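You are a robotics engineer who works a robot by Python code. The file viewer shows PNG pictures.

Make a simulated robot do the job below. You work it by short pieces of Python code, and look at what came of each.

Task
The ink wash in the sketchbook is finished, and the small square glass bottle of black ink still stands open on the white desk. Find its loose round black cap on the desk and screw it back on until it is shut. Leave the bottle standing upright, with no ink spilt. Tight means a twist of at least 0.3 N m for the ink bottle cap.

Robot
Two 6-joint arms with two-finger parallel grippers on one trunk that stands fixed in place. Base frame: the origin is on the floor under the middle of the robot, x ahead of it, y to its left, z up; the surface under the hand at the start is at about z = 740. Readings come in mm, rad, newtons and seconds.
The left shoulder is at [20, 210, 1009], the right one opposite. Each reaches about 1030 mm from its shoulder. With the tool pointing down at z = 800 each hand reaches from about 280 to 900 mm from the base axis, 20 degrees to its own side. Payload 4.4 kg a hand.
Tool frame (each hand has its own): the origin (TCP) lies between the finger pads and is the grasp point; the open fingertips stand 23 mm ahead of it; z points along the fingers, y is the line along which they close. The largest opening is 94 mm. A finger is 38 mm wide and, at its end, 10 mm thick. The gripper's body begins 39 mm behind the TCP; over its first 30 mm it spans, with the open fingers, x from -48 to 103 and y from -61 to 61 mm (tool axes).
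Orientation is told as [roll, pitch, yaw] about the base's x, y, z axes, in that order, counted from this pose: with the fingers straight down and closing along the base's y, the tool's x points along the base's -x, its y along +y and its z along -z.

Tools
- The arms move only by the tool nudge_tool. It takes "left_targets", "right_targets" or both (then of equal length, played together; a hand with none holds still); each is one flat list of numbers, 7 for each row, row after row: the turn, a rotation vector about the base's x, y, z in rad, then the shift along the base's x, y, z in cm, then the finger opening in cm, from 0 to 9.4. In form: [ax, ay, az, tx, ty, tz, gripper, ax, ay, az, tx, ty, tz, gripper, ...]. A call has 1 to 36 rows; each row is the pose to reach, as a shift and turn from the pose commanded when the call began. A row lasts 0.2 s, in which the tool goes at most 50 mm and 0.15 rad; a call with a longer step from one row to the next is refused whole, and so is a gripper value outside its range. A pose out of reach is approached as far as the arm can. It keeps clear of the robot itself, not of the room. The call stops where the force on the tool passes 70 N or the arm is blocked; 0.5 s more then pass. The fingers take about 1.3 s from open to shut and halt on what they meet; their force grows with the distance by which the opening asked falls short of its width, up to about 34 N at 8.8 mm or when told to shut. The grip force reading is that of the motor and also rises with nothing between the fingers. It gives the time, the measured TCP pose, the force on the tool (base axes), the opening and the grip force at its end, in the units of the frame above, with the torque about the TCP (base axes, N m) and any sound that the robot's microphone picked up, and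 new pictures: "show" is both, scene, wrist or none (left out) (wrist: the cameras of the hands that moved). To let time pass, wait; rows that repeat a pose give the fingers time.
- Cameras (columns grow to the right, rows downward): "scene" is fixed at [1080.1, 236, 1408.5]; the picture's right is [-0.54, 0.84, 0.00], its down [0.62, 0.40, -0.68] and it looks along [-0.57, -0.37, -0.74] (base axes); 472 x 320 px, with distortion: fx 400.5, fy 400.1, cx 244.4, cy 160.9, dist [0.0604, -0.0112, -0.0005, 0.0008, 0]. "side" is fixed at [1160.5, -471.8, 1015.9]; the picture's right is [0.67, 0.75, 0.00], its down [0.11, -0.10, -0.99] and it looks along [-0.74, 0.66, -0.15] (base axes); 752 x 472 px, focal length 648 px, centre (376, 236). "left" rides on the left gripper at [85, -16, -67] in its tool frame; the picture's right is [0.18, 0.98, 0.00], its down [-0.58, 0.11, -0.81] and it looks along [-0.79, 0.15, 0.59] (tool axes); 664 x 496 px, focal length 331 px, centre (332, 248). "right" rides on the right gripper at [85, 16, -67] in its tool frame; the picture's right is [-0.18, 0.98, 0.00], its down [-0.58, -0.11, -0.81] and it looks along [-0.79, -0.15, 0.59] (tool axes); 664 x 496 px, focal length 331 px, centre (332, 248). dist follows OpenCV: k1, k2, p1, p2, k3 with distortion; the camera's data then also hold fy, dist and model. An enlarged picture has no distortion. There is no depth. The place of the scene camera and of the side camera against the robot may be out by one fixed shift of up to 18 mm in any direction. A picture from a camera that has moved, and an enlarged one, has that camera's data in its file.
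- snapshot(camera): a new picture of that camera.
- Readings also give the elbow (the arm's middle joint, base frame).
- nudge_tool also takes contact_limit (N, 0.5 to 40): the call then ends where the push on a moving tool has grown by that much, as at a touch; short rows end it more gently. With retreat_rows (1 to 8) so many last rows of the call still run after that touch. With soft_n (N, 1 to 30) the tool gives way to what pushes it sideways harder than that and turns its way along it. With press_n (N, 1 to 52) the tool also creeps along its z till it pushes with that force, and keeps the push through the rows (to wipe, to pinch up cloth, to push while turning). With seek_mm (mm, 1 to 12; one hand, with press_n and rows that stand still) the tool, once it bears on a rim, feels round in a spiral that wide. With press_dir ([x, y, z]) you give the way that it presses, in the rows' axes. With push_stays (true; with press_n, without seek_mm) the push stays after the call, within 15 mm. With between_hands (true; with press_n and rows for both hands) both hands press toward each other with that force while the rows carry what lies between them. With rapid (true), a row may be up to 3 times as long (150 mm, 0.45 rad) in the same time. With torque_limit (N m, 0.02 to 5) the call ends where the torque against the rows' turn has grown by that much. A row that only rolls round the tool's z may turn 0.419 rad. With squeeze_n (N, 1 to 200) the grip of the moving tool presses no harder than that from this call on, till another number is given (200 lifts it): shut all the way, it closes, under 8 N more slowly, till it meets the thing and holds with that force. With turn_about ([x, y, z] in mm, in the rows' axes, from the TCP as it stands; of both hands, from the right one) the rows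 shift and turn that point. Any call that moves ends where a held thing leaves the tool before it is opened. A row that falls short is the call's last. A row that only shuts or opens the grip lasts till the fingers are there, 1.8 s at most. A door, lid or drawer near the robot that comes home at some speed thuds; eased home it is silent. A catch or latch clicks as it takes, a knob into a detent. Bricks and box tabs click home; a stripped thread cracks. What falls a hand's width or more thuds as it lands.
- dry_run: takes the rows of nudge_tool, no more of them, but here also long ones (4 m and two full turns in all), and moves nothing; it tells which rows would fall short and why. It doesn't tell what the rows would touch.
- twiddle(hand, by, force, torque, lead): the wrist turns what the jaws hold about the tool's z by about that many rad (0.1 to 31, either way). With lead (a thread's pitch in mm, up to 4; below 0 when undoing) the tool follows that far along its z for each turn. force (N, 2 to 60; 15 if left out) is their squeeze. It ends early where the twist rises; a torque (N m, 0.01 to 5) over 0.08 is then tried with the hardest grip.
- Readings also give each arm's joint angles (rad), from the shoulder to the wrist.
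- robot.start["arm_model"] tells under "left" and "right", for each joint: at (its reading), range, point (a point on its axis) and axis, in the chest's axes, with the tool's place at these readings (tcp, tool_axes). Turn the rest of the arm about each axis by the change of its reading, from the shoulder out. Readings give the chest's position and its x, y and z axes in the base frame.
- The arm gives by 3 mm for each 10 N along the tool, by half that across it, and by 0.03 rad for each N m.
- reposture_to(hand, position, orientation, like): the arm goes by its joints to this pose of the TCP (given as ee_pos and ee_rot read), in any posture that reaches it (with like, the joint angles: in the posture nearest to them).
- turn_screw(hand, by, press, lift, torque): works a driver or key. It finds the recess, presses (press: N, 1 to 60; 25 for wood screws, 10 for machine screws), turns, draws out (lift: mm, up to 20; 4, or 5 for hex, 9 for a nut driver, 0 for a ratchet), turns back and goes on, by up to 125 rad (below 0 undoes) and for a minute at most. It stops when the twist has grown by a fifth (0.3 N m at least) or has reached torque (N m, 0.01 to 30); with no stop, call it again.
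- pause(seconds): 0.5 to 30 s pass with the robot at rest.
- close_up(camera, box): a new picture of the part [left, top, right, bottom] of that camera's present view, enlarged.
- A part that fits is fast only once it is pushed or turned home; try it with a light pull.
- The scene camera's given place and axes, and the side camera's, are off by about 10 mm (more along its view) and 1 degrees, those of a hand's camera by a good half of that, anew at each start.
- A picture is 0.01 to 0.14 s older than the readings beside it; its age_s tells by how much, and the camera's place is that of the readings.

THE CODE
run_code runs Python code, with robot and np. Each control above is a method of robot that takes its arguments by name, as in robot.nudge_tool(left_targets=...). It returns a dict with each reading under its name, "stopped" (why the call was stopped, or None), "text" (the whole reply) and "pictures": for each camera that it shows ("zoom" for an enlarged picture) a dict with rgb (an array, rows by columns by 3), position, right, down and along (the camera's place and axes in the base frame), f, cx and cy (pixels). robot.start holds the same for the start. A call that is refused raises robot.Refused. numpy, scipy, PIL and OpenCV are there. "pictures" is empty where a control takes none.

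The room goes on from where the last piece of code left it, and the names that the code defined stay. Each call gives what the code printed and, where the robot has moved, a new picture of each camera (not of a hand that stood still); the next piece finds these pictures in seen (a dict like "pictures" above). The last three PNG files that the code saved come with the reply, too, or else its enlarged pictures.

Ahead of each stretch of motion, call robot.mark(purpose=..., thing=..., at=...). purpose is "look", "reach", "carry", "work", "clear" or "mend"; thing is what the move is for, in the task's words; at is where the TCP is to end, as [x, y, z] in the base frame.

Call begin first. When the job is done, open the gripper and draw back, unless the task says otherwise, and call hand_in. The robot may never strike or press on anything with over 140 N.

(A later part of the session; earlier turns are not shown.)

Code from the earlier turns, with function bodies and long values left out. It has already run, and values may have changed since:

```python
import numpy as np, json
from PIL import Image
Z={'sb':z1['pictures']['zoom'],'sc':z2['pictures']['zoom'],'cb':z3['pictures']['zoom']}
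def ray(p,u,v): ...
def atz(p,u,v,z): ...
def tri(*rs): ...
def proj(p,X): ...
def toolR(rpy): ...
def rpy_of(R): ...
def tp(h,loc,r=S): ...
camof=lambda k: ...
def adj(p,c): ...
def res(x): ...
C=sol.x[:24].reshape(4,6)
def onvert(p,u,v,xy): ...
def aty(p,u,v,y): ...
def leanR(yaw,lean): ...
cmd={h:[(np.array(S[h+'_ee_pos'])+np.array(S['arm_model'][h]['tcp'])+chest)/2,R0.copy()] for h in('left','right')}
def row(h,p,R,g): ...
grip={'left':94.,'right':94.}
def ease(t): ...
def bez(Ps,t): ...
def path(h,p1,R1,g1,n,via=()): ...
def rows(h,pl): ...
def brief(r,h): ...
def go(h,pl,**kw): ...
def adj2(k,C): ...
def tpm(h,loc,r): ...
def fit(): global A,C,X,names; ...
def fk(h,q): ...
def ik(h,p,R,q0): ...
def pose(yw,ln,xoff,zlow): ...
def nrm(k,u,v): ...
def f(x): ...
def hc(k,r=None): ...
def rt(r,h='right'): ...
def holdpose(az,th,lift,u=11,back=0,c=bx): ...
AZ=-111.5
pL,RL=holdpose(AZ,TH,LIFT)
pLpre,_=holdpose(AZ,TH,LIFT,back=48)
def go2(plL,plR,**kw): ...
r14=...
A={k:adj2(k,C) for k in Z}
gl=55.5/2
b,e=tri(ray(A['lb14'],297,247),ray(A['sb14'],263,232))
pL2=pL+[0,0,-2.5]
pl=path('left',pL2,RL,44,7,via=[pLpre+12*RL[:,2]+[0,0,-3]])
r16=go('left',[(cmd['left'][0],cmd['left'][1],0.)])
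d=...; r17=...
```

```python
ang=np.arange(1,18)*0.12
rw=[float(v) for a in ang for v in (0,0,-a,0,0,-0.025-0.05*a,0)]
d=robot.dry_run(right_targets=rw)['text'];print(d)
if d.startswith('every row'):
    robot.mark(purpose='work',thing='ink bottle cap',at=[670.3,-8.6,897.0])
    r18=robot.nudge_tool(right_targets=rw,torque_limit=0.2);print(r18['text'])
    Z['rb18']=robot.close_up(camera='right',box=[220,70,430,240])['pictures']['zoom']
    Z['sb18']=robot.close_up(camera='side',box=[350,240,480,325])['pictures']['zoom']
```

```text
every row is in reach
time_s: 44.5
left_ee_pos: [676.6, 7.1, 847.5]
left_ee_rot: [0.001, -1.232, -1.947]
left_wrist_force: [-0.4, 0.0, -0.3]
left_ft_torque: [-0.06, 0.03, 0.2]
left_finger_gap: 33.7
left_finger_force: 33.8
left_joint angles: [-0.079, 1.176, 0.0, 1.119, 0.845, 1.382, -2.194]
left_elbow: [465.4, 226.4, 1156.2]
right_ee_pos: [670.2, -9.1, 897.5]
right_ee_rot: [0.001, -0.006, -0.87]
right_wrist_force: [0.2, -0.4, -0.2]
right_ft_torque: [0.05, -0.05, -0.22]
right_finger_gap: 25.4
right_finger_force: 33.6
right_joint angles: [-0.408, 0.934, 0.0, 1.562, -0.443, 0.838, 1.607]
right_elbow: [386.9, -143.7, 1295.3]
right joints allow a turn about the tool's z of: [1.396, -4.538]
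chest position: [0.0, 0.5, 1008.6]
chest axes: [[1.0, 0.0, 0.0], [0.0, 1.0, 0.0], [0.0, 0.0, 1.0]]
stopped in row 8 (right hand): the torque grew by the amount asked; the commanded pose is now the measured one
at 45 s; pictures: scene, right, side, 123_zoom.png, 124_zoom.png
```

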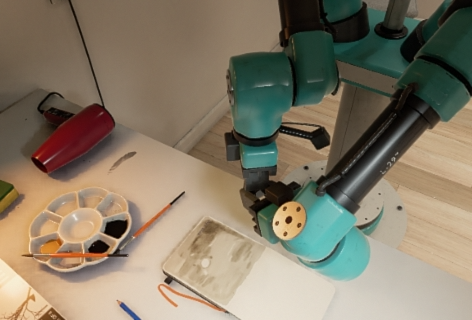

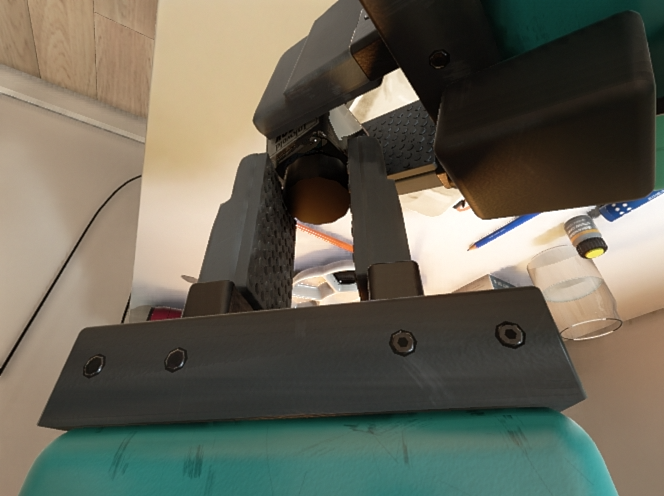

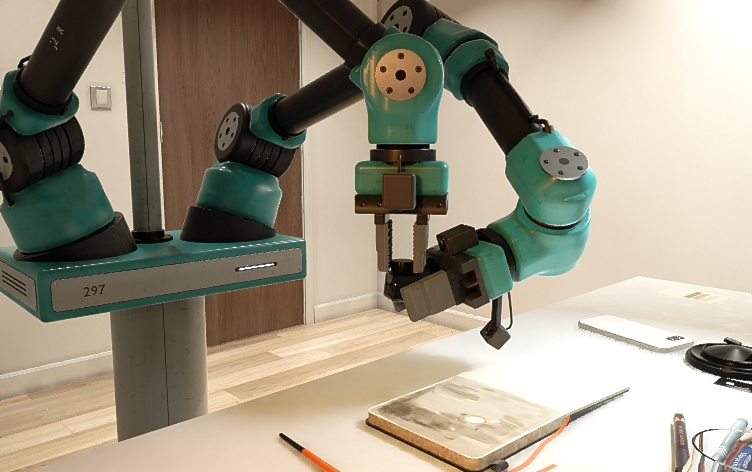

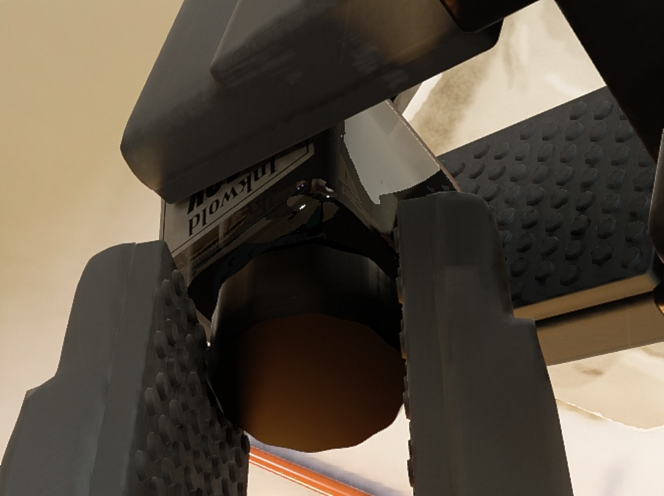

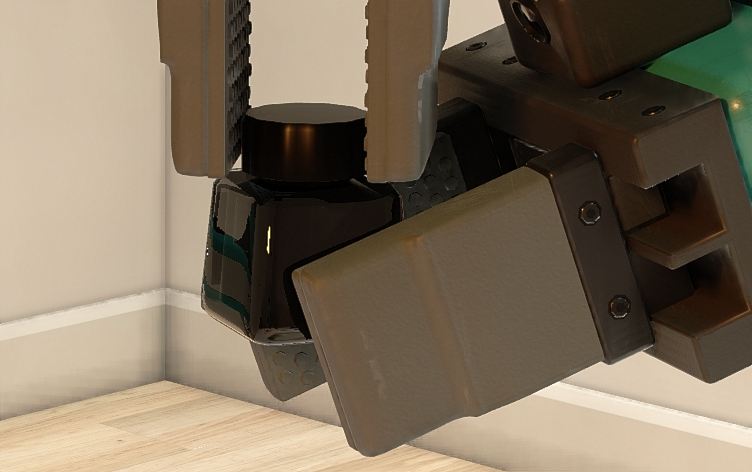

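```python
def step(a,n):
    r=robot.nudge_tool(right_targets=[float(v) for i in range(1,n+1) for v in (0,0,-a*i/n,0,0,0,0)])
    print(r['stopped'],'yaw',r['right_ee_rot'][2],'R',r['right_ft_torque'],r['right_wrist_force'],'L',r['left_ft_torque'],r['left_wrist_force'],r['right_finger_gap'],r['left_finger_gap'],[k for k in r if 'sound' in k or 'hear' in k])
    return r
robot.mark(purpose='work',thing='ink bottle cap',at=[670.2,-9.1,897.5])
r19=step(0.15,4)
Z['rb19']=robot.close_up(camera='right',box=[220,70,430,240])['pictures']['zoom']
Z['sb19']=robot.close_up(camera='side',box=[350,240,480,325])['pictures']['zoom']
```

```text
None yaw -0.999 R [0.03, -0.07, 0.33] [0.2, 0.3, -1.9] L [-0.03, 0.03, -0.37] [-1.2, 0.0, 1.3] 25.5 33.7 []
at 46 s; pictures: scene, right, side, 127_zoom.png, 128_zoom.png
```

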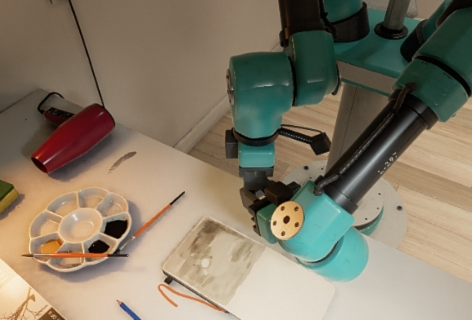

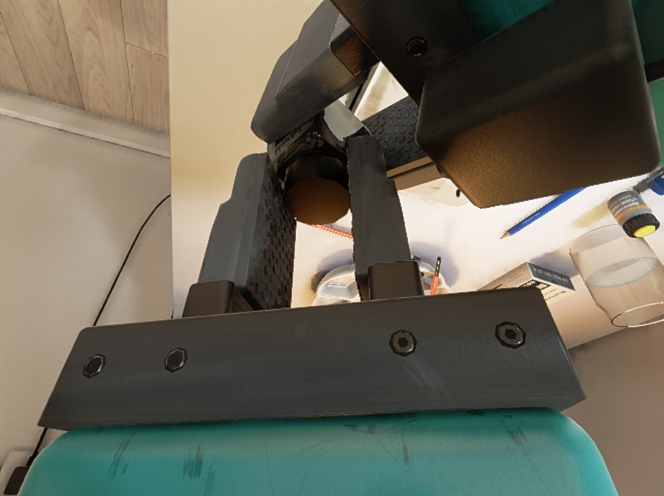

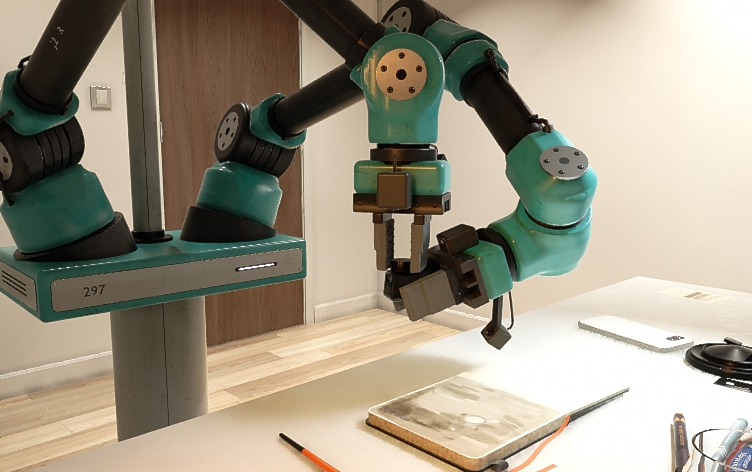

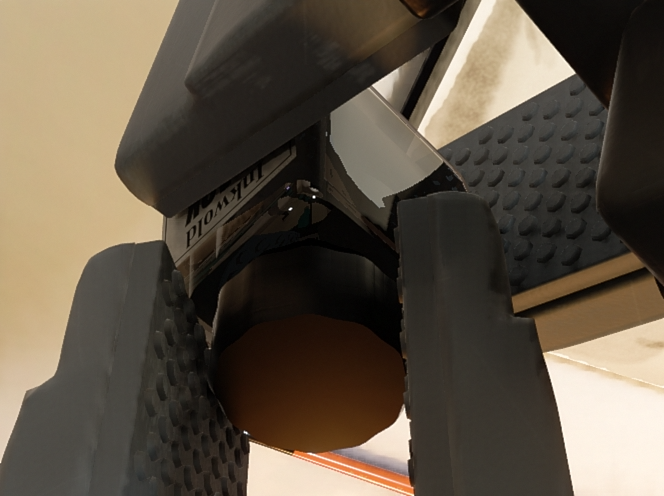

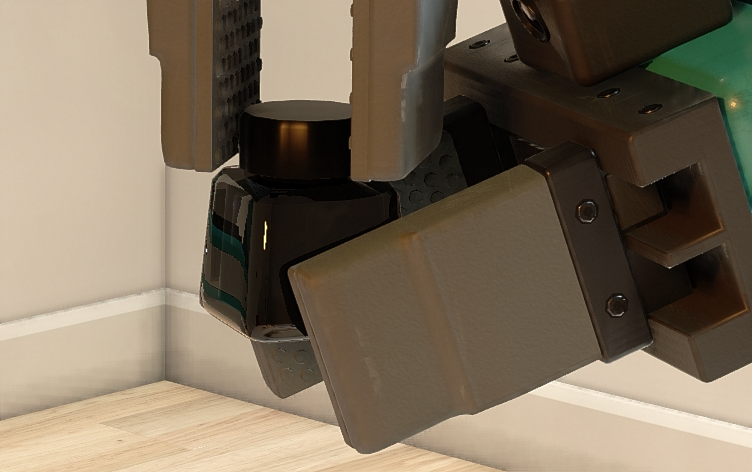

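```python
r20=step(0.09,3)
Z['rb20']=robot.close_up(camera='right',box=[220,70,430,240])['pictures']['zoom']
Z['sb20']=robot.close_up(camera='side',box=[350,240,480,325])['pictures']['zoom']
ims=[np.clip((Z[k]['rgb'][200:470,180:440]/255.)**0.55*255,0,255).astype('uint8') for k in('rb17','rb18','rb19','rb20')]
Image.fromarray(np.hstack(ims)).save('caps.png');Image.fromarray(Z['sb20']['rgb']).save('sb20.png')
```

```text
None yaw -1.092 R [0.03, -0.03, 0.24] [0.4, 0.2, -1.7] L [0.03, 0.0, -0.29] [0.5, -0.7, 0.3] 25.4 33.7 []
at 47 s; pictures: scene, right, side, caps.png, sb20.png
```

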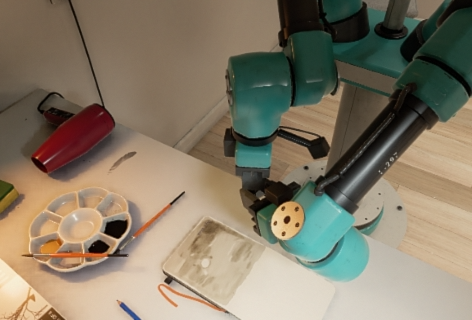

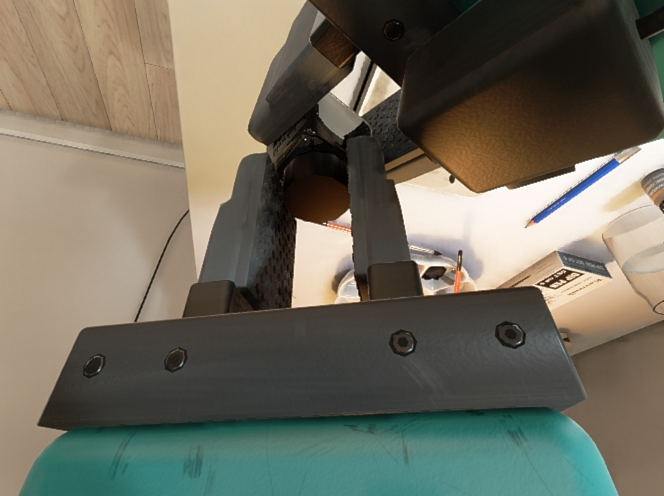

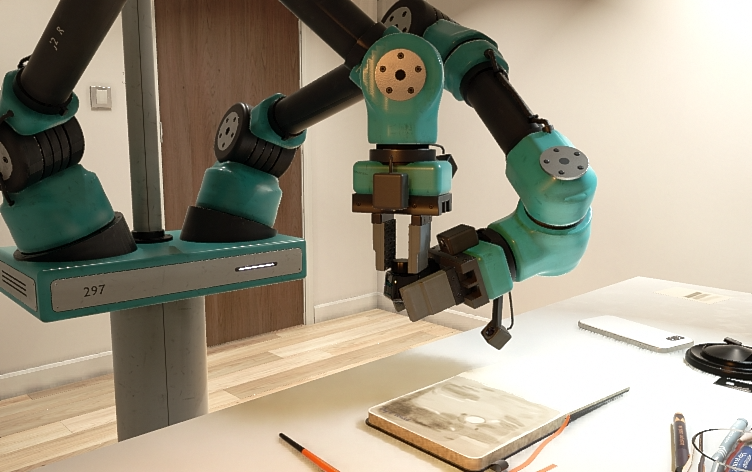

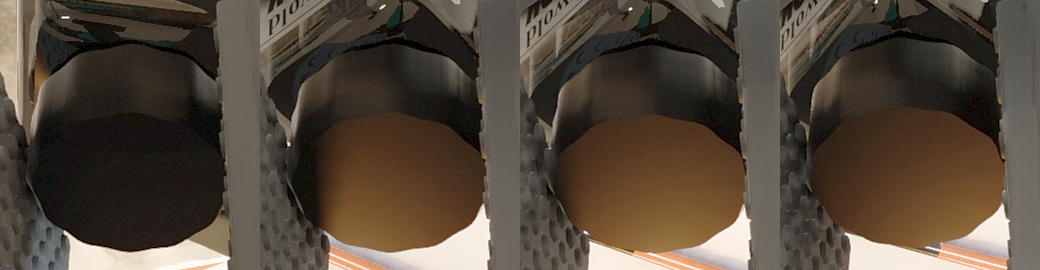

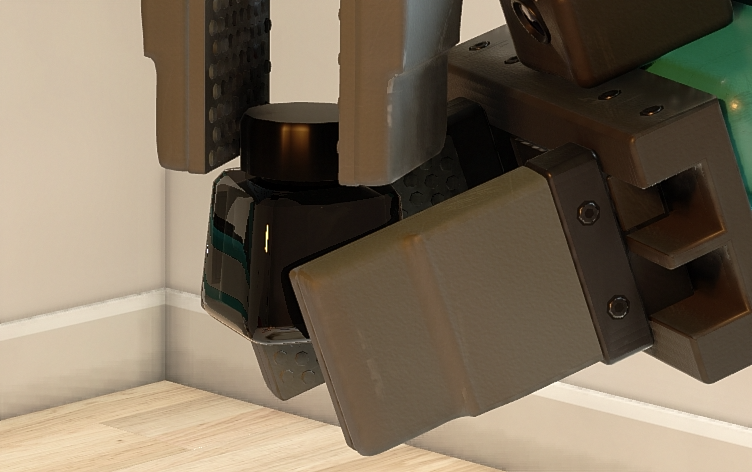

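```python
print(r20['text'][-400:])
from scipy.ndimage import map_coordinates,gaussian_filter
import cv2
outs=[]
for k,r in(('rb16',r16),('rb17',r17),('rb18',r18),('rb19',r19),('rb20',r20)):
    p=hc(k);gx,gy=np.meshgrid(np.linspace(-15,15,400),np.linspace(-15,15,400),indexing='ij')
    uv=proj(p,np.stack([-gx+0.8,gy,np.full_like(gx,14.6)],-1))
    im=cv2.remap(p['rgb'],uv[...,0].astype('f4'),uv[...,1].astype('f4'),cv2.INTER_CUBIC)
    im=np.clip((im/255.)**0.5*255,0,255).astype('uint8');im[:,200]=(0,255,0);outs.append(im)
    print(k,r['right_ee_rot'][2],r['right_joint angles'][6],r['left_ee_rot'])
Image.fromarray(np.hstack(outs[1:3])).save('u1.png');Image.fromarray(np.hstack(outs[3:])).save('u2.png')
ims=[cv2.resize(np.clip((Z[k]['rgb'][90:195,230:380]/255.)**0.55*255,0,255).astype('uint8'),None,fx=2.4,fy=2.4,interpolation=cv2.INTER_CUBIC) for k in('sb18','sb19','sb20')]
Image.fromarray(np.hstack(ims)).save('u3.png')
```

```text
-1.092]
right_wrist_force: [0.4, 0.2, -1.7]
right_ft_torque: [0.03, -0.03, 0.24]
right_finger_gap: 25.4
right_finger_force: 34.0
right_joint angles: [-0.407, 0.934, 0.0, 1.557, -0.436, 0.845, 1.822]
right_elbow: [387.6, -147.6, 1293.1]
right joints allow a turn about the tool's z of: [1.047, -4.712]
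chest position: [0.0, 0.5, 1008.6]
chest axes: [[1.0, 0.0, 0.0], [0.0, 1.0, 0.0], [0.0, 0.0, 1.0]]
rb16 0.42 0.312 [0.004, -1.225, -1.952]
rb17 -0.065 0.801 [0.008, -1.227, -1.96]
rb18 -0.87 1.607 [0.001, -1.232, -1.947]
rb19 -0.999 1.735 [0.002, -1.233, -1.968]
rb20 -1.092 1.822 [-0.001, -1.229, -1.966]
at 47 s; pictures: u1.png, u2.png, u3.png
```

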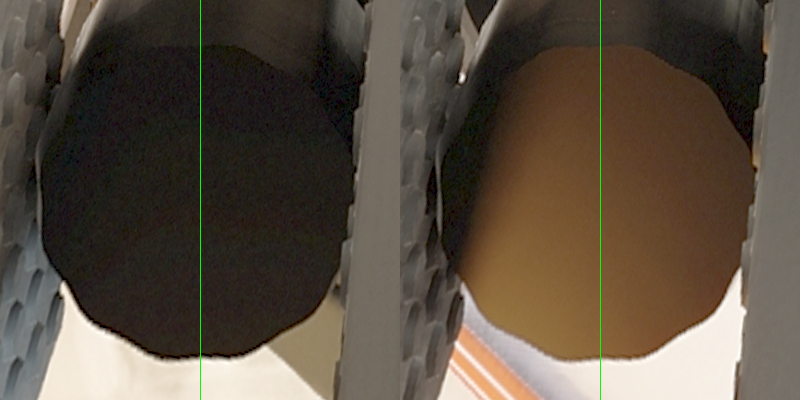

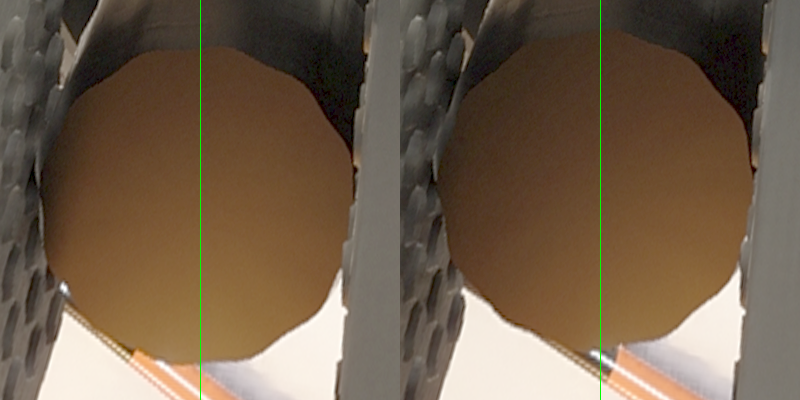

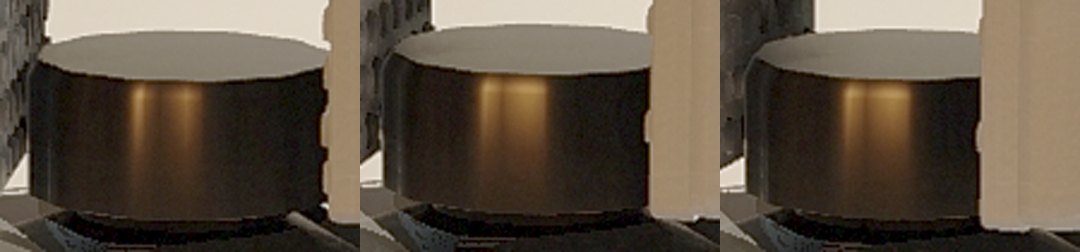

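```python
for k,im in zip(('rb16','rb17','rb18','rb19','rb20'),outs):
    a=im.astype(float);a[:,200]=(a[:,199]+a[:,201])/2
    a=gaussian_filter(a,(1.5,1.5,0))
    c0=np.array([198.,190. if k=='rb20' else 203.])
    ths=np.radians(np.r_[np.arange(40,140,1.),np.arange(225,325,1.)] if k>'rb17' else np.arange(45,135,1.))
    rr=np.arange(148,170,0.25);E=[]
    for t in ths:
        prof=np.stack([map_coordinates(a[...,ch],[c0[1]+rr*np.sin(t),c0[0]+rr*np.cos(t)],order=1) for ch in range(3)],1)
        gm=np.linalg.norm(np.gradient(prof,axis=0),axis=1)**3;E.append((rr*gm).sum()/gm.sum())
    E=np.array(E);out=[]
    for sel in (ths<np.pi,ths>np.pi):
        if not sel.any():continue
        t=ths[sel];M=np.stack([t*0+1,np.cos(t),np.sin(t),np.cos(12*t),np.sin(12*t)],1)
        x=np.linalg.lstsq(M,E[sel],rcond=None)[0];out.append((round(np.arctan2(-x[4],-x[3])/12,3),round(np.hypot(x[3],x[4]),2)))
    print(k,out)
```

```text
rb16 [(np.float64(0.006), np.float64(2.68))]
rb17 [(np.float64(-0.021), np.float64(2.45))]
rb18 [(np.float64(-0.024), np.float64(2.58)), (np.float64(-0.038), np.float64(2.49))]
rb19 [(np.float64(-0.079), np.float64(1.8)), (np.float64(-0.074), np.float64(2.53))]
rb20 [(np.float64(-0.136), np.float64(1.9)), (np.float64(-0.18), np.float64(2.19))]
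at 47 s; pictures: none, as the robot has not moved
```

```python
def phase(k):
    p=hc(k);gx,gy=np.meshgrid(np.linspace(-15,15,400),np.linspace(-15,15,400),indexing='ij')
    uv=proj(p,np.stack([-gx+0.8,gy,np.full_like(gx,14.6)],-1))
    im=cv2.remap(p['rgb'],uv[...,0].astype('f4'),uv[...,1].astype('f4'),cv2.INTER_CUBIC)
    return np.clip((im/255.)**0.5*255,0,255).astype('uint8')
def fitphase(im,cy):
    a=gaussian_filter(im.astype(float),(1.5,1.5,0));c0=np.array([198.,cy])
    ths=np.radians(np.r_[np.arange(40,140,1.),np.arange(225,325,1.)]);rr=np.arange(146,172,0.25);E=[]
    for t in ths:
        prof=np.stack([map_coordinates(a[...,ch],[c0[1]+rr*np.sin(t),c0[0]+rr*np.cos(t)],order=1) for ch in range(3)],1)
        gm=np.linalg.norm(np.gradient(prof,axis=0),axis=1)**3;E.append((rr*gm).sum()/gm.sum())
    E=np.array(E);out=[]
    for sel in (ths<np.pi,ths>np.pi):
        t=ths[sel];M=np.stack([t*0+1,np.cos(t),np.sin(t),np.cos(12*t),np.sin(12*t)],1)
        x=np.linalg.lstsq(M,E[sel],rcond=None)[0];out.append((round(float(np.arctan2(-x[4],-x[3])/12),3),round(float(np.hypot(x[3],x[4])),2)))
    return out
robot.mark(purpose='work',thing='ink bottle cap',at=[670.2,-9.1,897.5])
r21=step(0.12,3)
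Z['rb21']=robot.close_up(camera='right',box=[220,70,430,240])['pictures']['zoom']
Z['sb21']=robot.close_up(camera='side',box=[350,240,480,325])['pictures']['zoom']
print(fitphase(phase('rb20'),190),fitphase(phase('rb21'),190))
Image.fromarray(np.hstack([phase('rb20'),phase('rb21')])).save('u1.png');Image.fromarray(Z['sb21']['rgb']).save('sb21.png')
```

```text
None yaw -1.219 R [0.03, -0.03, 0.19] [0.0, -0.2, 0.4] L [-0.07, -0.05, -0.21] [-1.4, 0.7, -0.6] 24.5 33.7 []
[(-0.137, 2.03), (-0.177, 2.24)] [(-0.234, 2.08), (0.207, 2.02)]
at 48 s; pictures: scene, right, side, u1.png, sb21.png
```

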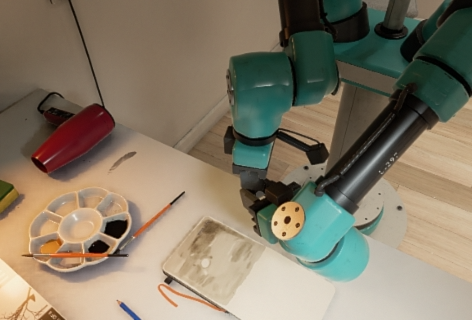

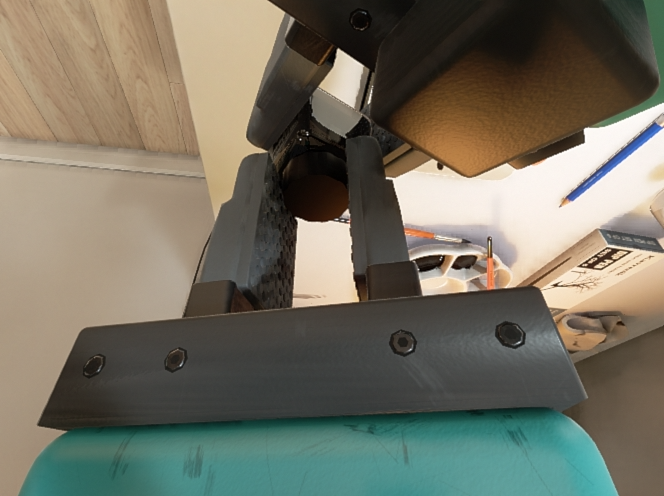

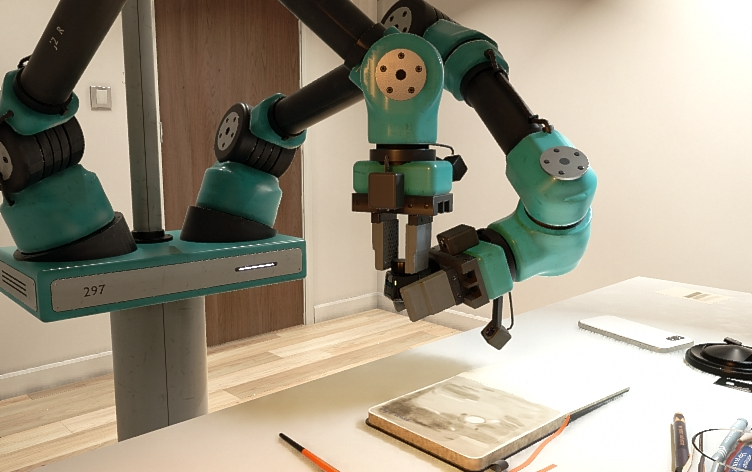

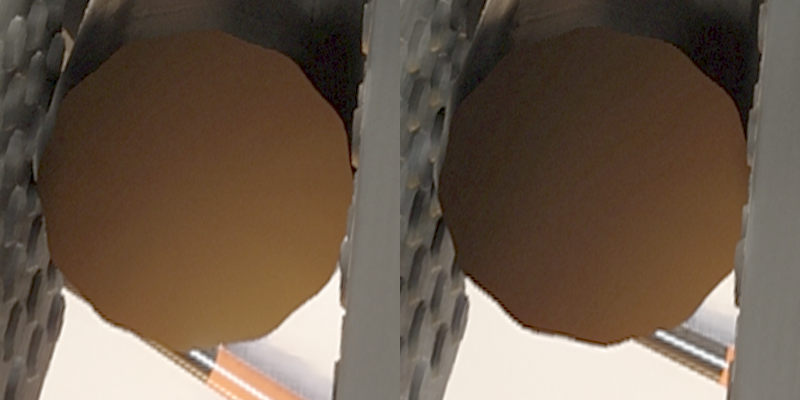

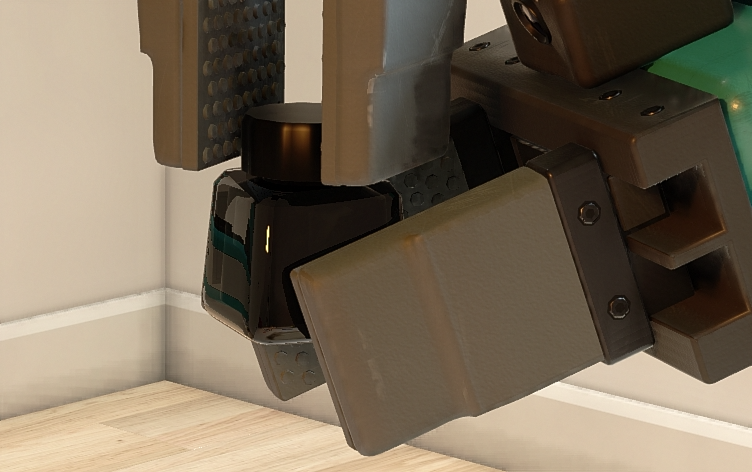

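```python
r22=step(0.11,3)
Z['rb22']=robot.close_up(camera='right',box=[220,70,430,240])['pictures']['zoom']
Z['sb22']=robot.close_up(camera='side',box=[350,240,480,325])['pictures']['zoom']
print(fitphase(phase('rb22'),188))
Image.fromarray(np.hstack([phase('rb21'),phase('rb22')])).save('u1.png');Image.fromarray(Z['sb22']['rgb']).save('sb22.png')
```

```text
None yaw -1.323 R [0.01, -0.02, 0.45] [-0.9, -0.4, 0.5] L [-0.01, -0.03, -0.41] [0.5, 0.3, 0.4] 24.8 33.7 []
[(0.173, 2.93), (0.178, 2.12)]
at 49 s; pictures: scene, right, side, u1.png, sb22.png
```

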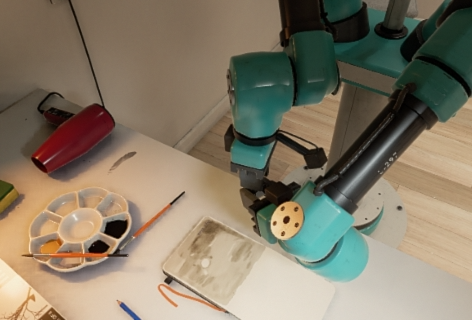

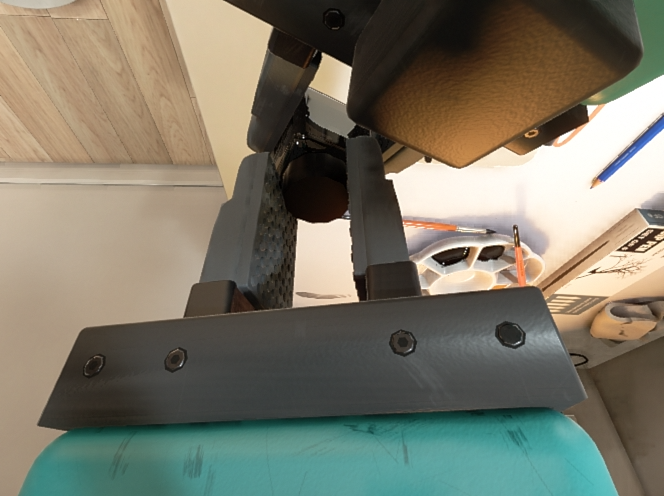

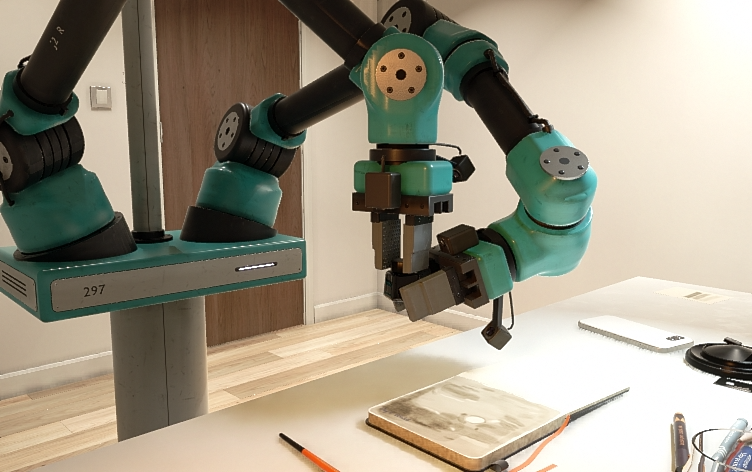

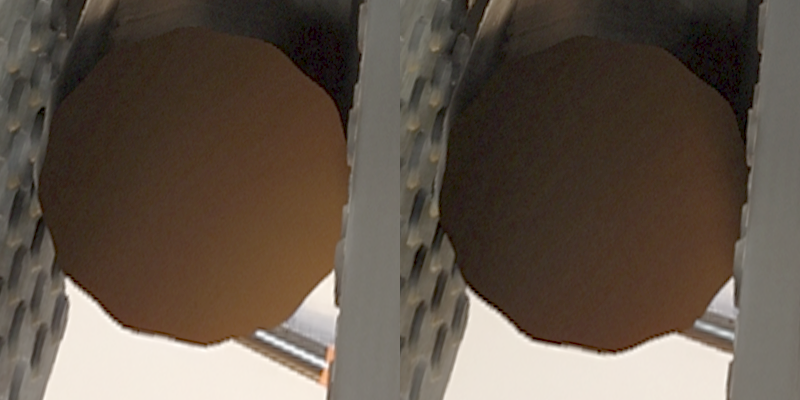

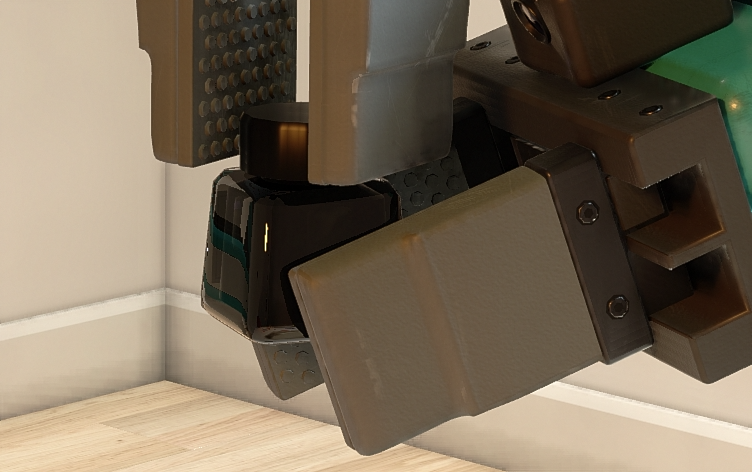

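```python
fL=np.array([np.cos(np.radians(AZ)),np.sin(np.radians(AZ)),0])
pLout=cmd['left'][0]-105*fL+[0,0,28]
robot.mark(purpose='clear',thing='ink bottle',at=[float(v) for v in pLout])
r23=go('left',[(cmd['left'][0],cmd['left'][1],50.)]);brief(r23,'right')
cmd['right']=[np.array(r23['right_ee_pos'],float),leanR(r23['right_ee_rot'][2],0)]
plL=path('left',pLout,RL,70,9)
Rd=leanR(r23['right_ee_rot'][2]+0.13,0);pd=np.array([669.5,-10.0,801.0])
plR=[(cmd['right'][0],cmd['right'][1],0.)]*5+path('right',pd,Rd,0,10)
plL+=[plL[-1]]*6
d=robot.dry_run(left_targets=rows('left',plL),right_targets=rows('right',plR))['text'];print(d)
if d.startswith('every row') and r23['stopped'] is None and r23['right_finger_gap']>22:
    robot.mark(purpose='carry',thing='ink bottle',at=[669.5,-10.0,795.0])
    r24=go2(plL,plR)
    Z['sb24']=robot.close_up(camera='side',box=[335,315,465,397])['pictures']['zoom']
    Z['rb24']=robot.close_up(camera='right',box=[170,60,450,269])['pictures']['zoom']
```

```text
t 50.0 stopped None
  ee_pos [677.7, 6.9, 846.3]
  ee_rot [0.001, -1.23, -1.96]
  wrist_force [-0.2, -0.3, 0.0]
  ft_torque [-0.03, -0.01, -0.02]
  finger_gap 50.5
  finger_force 0.0
  joint angles [-0.08, 1.178, 0.0, 1.115, 0.84, 1.388, -2.194]
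  cmd [676.6   7.2 845.7] [ 0.    -1.222 -1.946]
t 50.0 stopped None
  ee_pos [669.4, -10.6, 897.3]
  ee_rot [0.001, -0.008, -1.336]
  wrist_force [-0.1, 0.5, -1.0]
  ft_torque [-0.01, -0.03, 0.0]
  finger_gap 24.8
  finger_force 34.7
  joint angles [-0.408, 0.932, 0.0, 1.564, -0.449, 0.841, 2.077]
  cmd [670.1  -8.4 898.2] [0.    0.    0.421]
every row is in reach
t 53.7 stopped None
  ee_pos [717.0, 103.5, 875.9]
  ee_rot [0.035, -1.221, -1.987]
  wrist_force [-0.9, 0.2, -9.0]
  ft_torque [0.09, -0.48, -0.03]
  finger_gap 70.7
  finger_force 0.8
  joint angles [0.026, 1.168, 0.0, 0.944, 0.764, 1.566, -2.131]
  cmd [715.1 104.9 873.7] [ 0.    -1.222 -1.946]
t 53.7 stopped None
  ee_pos [671.1, -7.6, 804.6]
  ee_rot [0.014, 0.02, -1.202]
  wrist_force [0.4, 0.3, 8.6]
  ft_torque [0.97, 0.1, -0.07]
  finger_gap 24.8
  finger_force 34.8
  joint angles [-0.358, 1.054, 0.0, 1.583, -0.503, 0.681, 1.981]
  cmd [669.5 -10.  801. ] [ 0.     0.    -1.206]
at 54 s; pictures: scene, right, left, side, 145_zoom.png, 146_zoom.png
```

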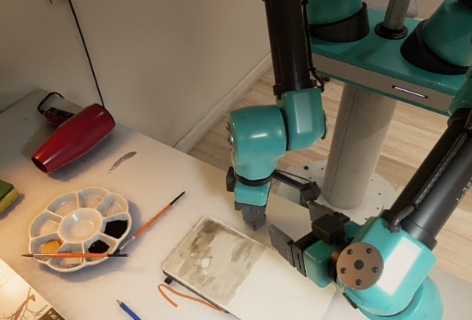

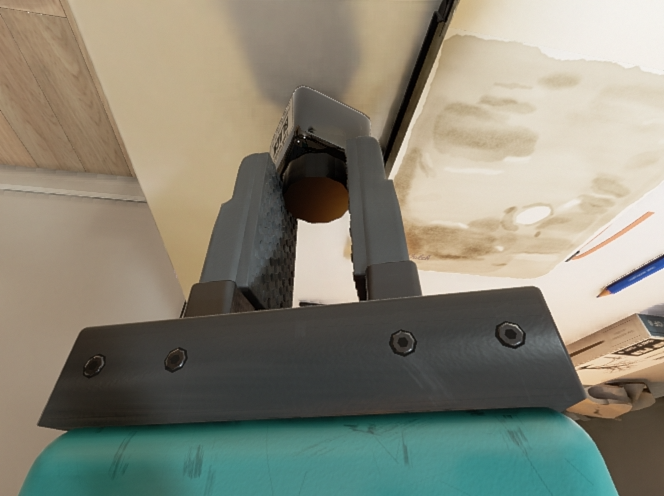

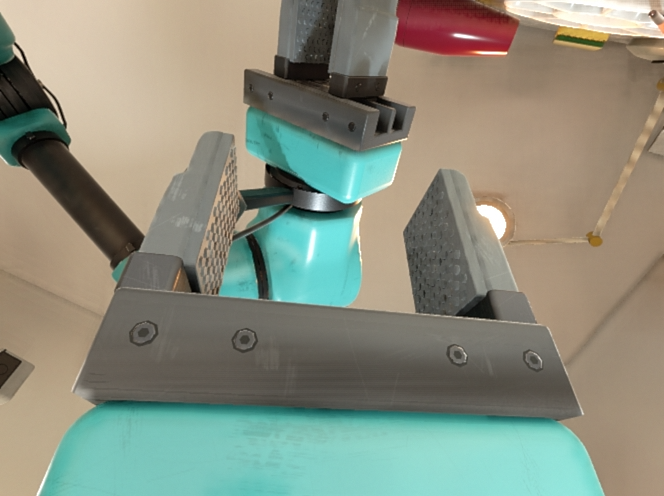

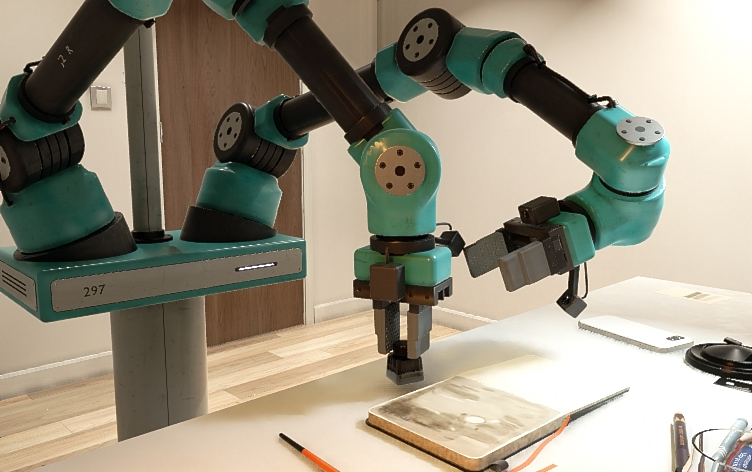

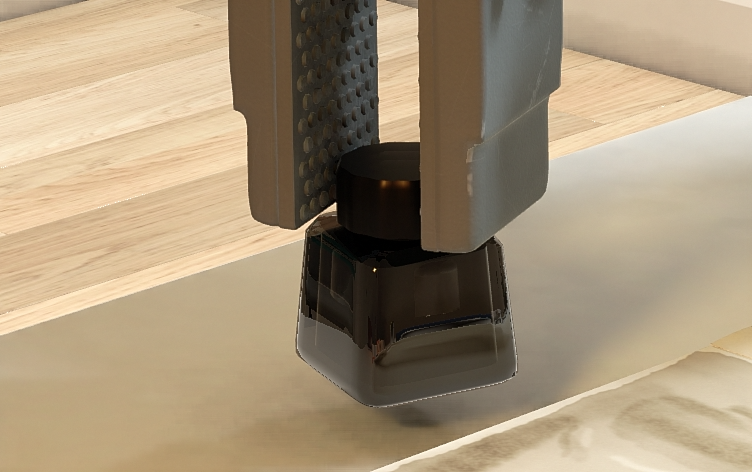

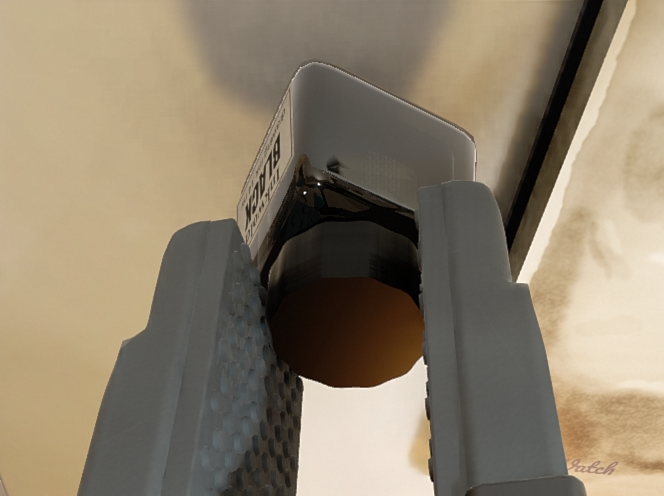

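```python
p0=cmd['left'][0].copy()
pl=[(p0+np.array(d_),RL,70.) for d_ in([1,2,-6],[3,12,-9],[3,28,-7],[1,44,-3],[0,54,0],[0,57,1])]
d=robot.dry_run(left_targets=rows('left',pl))['text'];print(d)
if d.startswith('every row'):
    robot.mark(purpose='mend',thing='ink bottle',at=[float(v) for v in pl[-1][0]])
    r25=go('left',pl);brief(r25,'right')
    Z['sb25']=robot.close_up(camera='side',box=[335,315,465,397])['pictures']['zoom']
```

```text
every row is in reach
t 55.9 stopped None
  ee_pos [714.9, 161.4, 876.0]
  ee_rot [0.001, -1.229, -1.953]
  wrist_force [-0.4, 0.3, 0.8]
  ft_torque [0.01, 0.0, -0.03]
  finger_gap 70.6
  finger_force 0.0
  joint angles [0.094, 1.157, 0.0, 0.913, 0.737, 1.646, -2.135]
  cmd [715.1 161.9 874.7] [ 0.    -1.222 -1.946]
t 55.9 stopped None
  ee_pos [669.5, -9.0, 801.5]
  ee_rot [0.003, -0.009, -1.2]
  wrist_force [-0.8, -0.3, -0.7]
  ft_torque [-0.03, 0.03, 0.01]
  finger_gap 24.8
  finger_force 33.8
  joint angles [-0.36, 1.063, 0.0, 1.588, -0.541, 0.693, 2.016]
  cmd [669.5 -10.  801. ] [ 0.     0.    -1.206]
at 56 s; pictures: scene, right, left, side, 150_zoom.png
```

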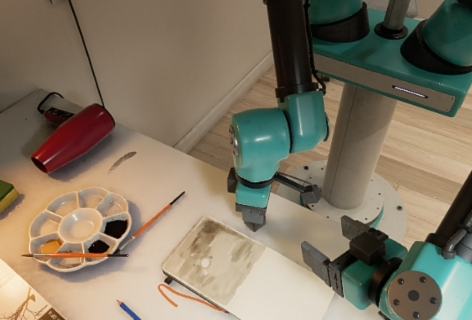

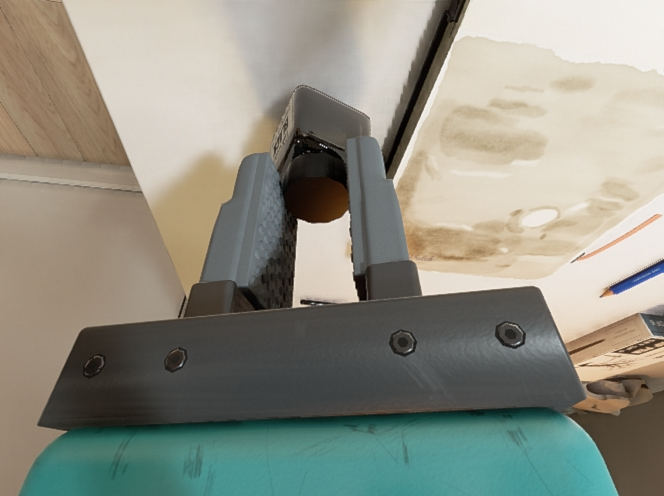

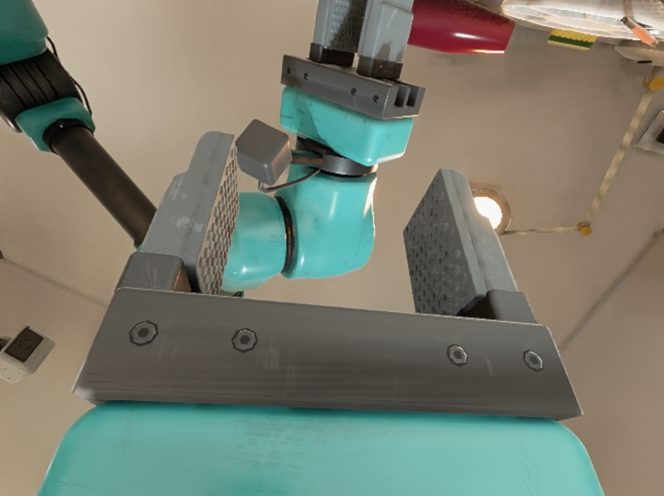

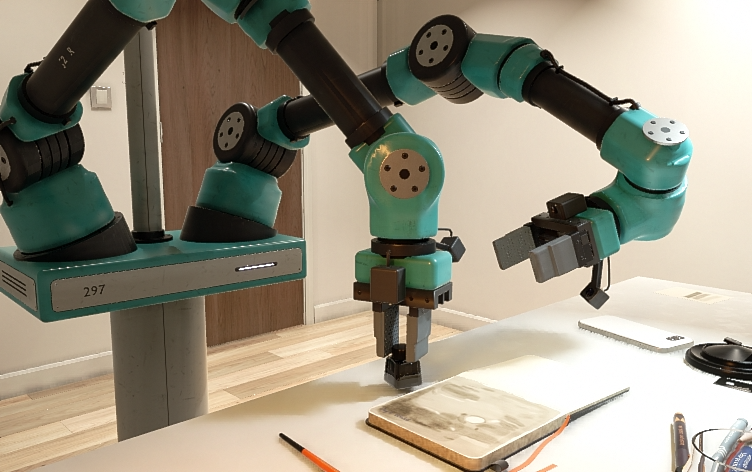

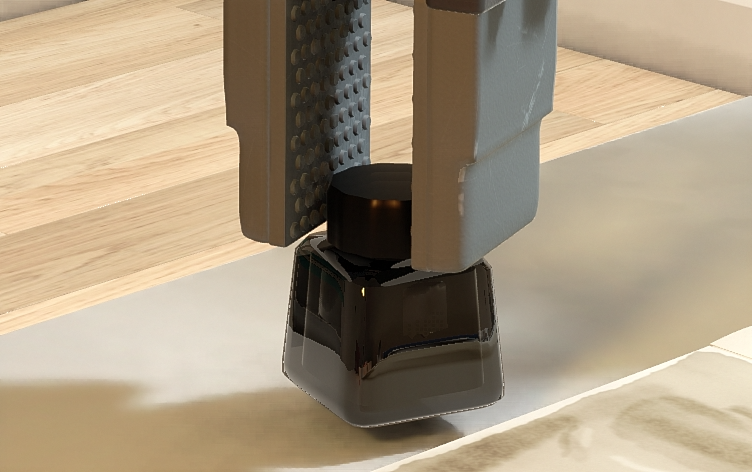

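```python
p0=cmd['right'][0].copy()
pl=[(p0-[0,0,d_],Rd,0.) for d_ in(1.5,3.2,4.5,5.5,6.4,7.2,8.0,8.8,9.6)]
robot.mark(purpose='carry',thing='ink bottle',at=[669.5,-10.0,795.0])
r26=go('right',pl,contact_limit=2.5)
Z['sb26']=robot.close_up(camera='side',box=[335,315,465,397])['pictures']['zoom']
```

```text
t 57.7 stopped stopped in row 6 (right hand): the force on the tool changed by as much as was asked; the commanded pose now lies on the row's line, as far along as the tool got
  ee_pos [671.1, -9.4, 795.0]
  ee_rot [0.003, -0.008, -1.2]
  wrist_force [0.9, -0.5, 0.7]
  ft_torque [0.03, -0.02, 0.0]
  finger_gap 24.8
  finger_force 33.8
  joint angles [-0.356, 1.072, 0.0, 1.583, -0.545, 0.686, 2.018]
  cmd [669.5 -10.  791.4] [ 0.     0.    -1.206]
at 58 s; pictures: scene, right, side, 153_zoom.png
```

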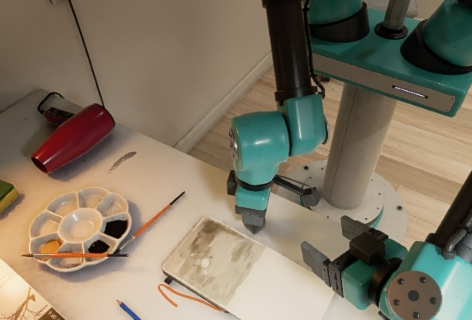

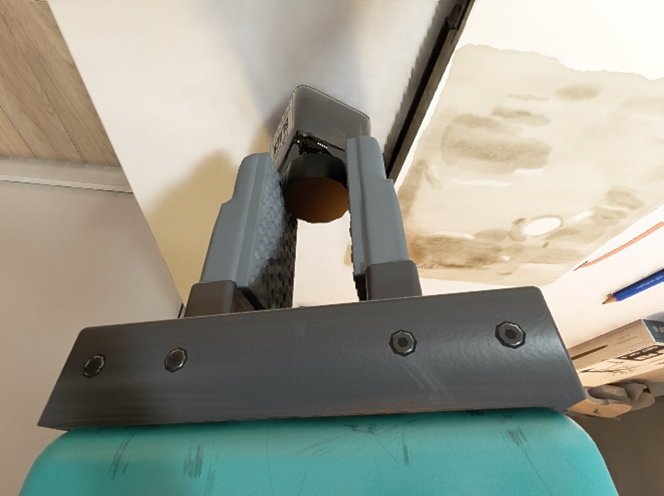

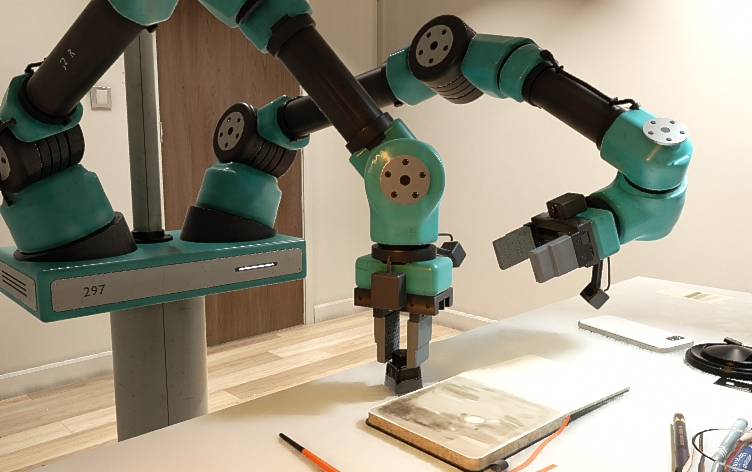

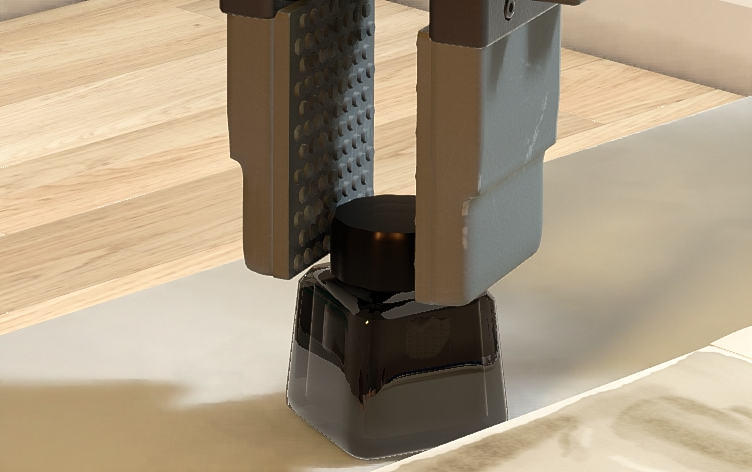

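```python
cmd['right'][0]=np.array(r26['right_ee_pos'],float);p0=cmd['right'][0].copy()
pout=p0+[-35,-95,125];grip['right']=46.
pl=[(p0,Rd,46.)]+path('right',pout,Rd,70,10,via=[p0+[0,-5,75]])
d=robot.dry_run(right_targets=rows('right',pl))['text'];print(d)
if d.startswith('every row'):
    robot.mark(purpose='clear',thing='ink bottle',at=[float(v) for v in pout])
    r27=go('right',pl);brief(r27,'left')
    robot.close_up(camera='side',box=[360,335,440,405])
    robot.close_up(camera='scene',box=[90,180,297,320])
    robot.close_up(camera='side',box=[460,289,752,472])
```

```text
every row is in reach
t 60.6 stopped None
  ee_pos [634.4, -104.8, 921.5]
  ee_rot [0.002, -0.007, -1.201]
  wrist_force [0.4, -0.8, 0.6]
  ft_torque [0.0, -0.04, -0.01]
  finger_gap 70.5
  finger_force 0.0
  joint angles [-0.309, 0.761, 0.0, 1.775, -0.497, 0.777, 1.897]
  cmd [ 636.1 -104.4  920. ] [ 0.     0.    -1.206]
t 60.6 stopped None
  ee_pos [715.0, 161.0, 875.7]
  ee_rot [0.001, -1.229, -1.953]
  wrist_force [-0.1, 0.1, 0.4]
  ft_torque [-0.02, 0.0, 0.03]
  finger_gap 70.6
  finger_force 0.1
  joint angles [0.094, 1.157, 0.0, 0.911, 0.737, 1.644, -2.135]
  cmd [715.1 161.9 874.7] [ 0.    -1.222 -1.946]
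at 61 s; pictures: scene, right, side, 157_zoom.png, 158_zoom.png, 159_zoom.png
```

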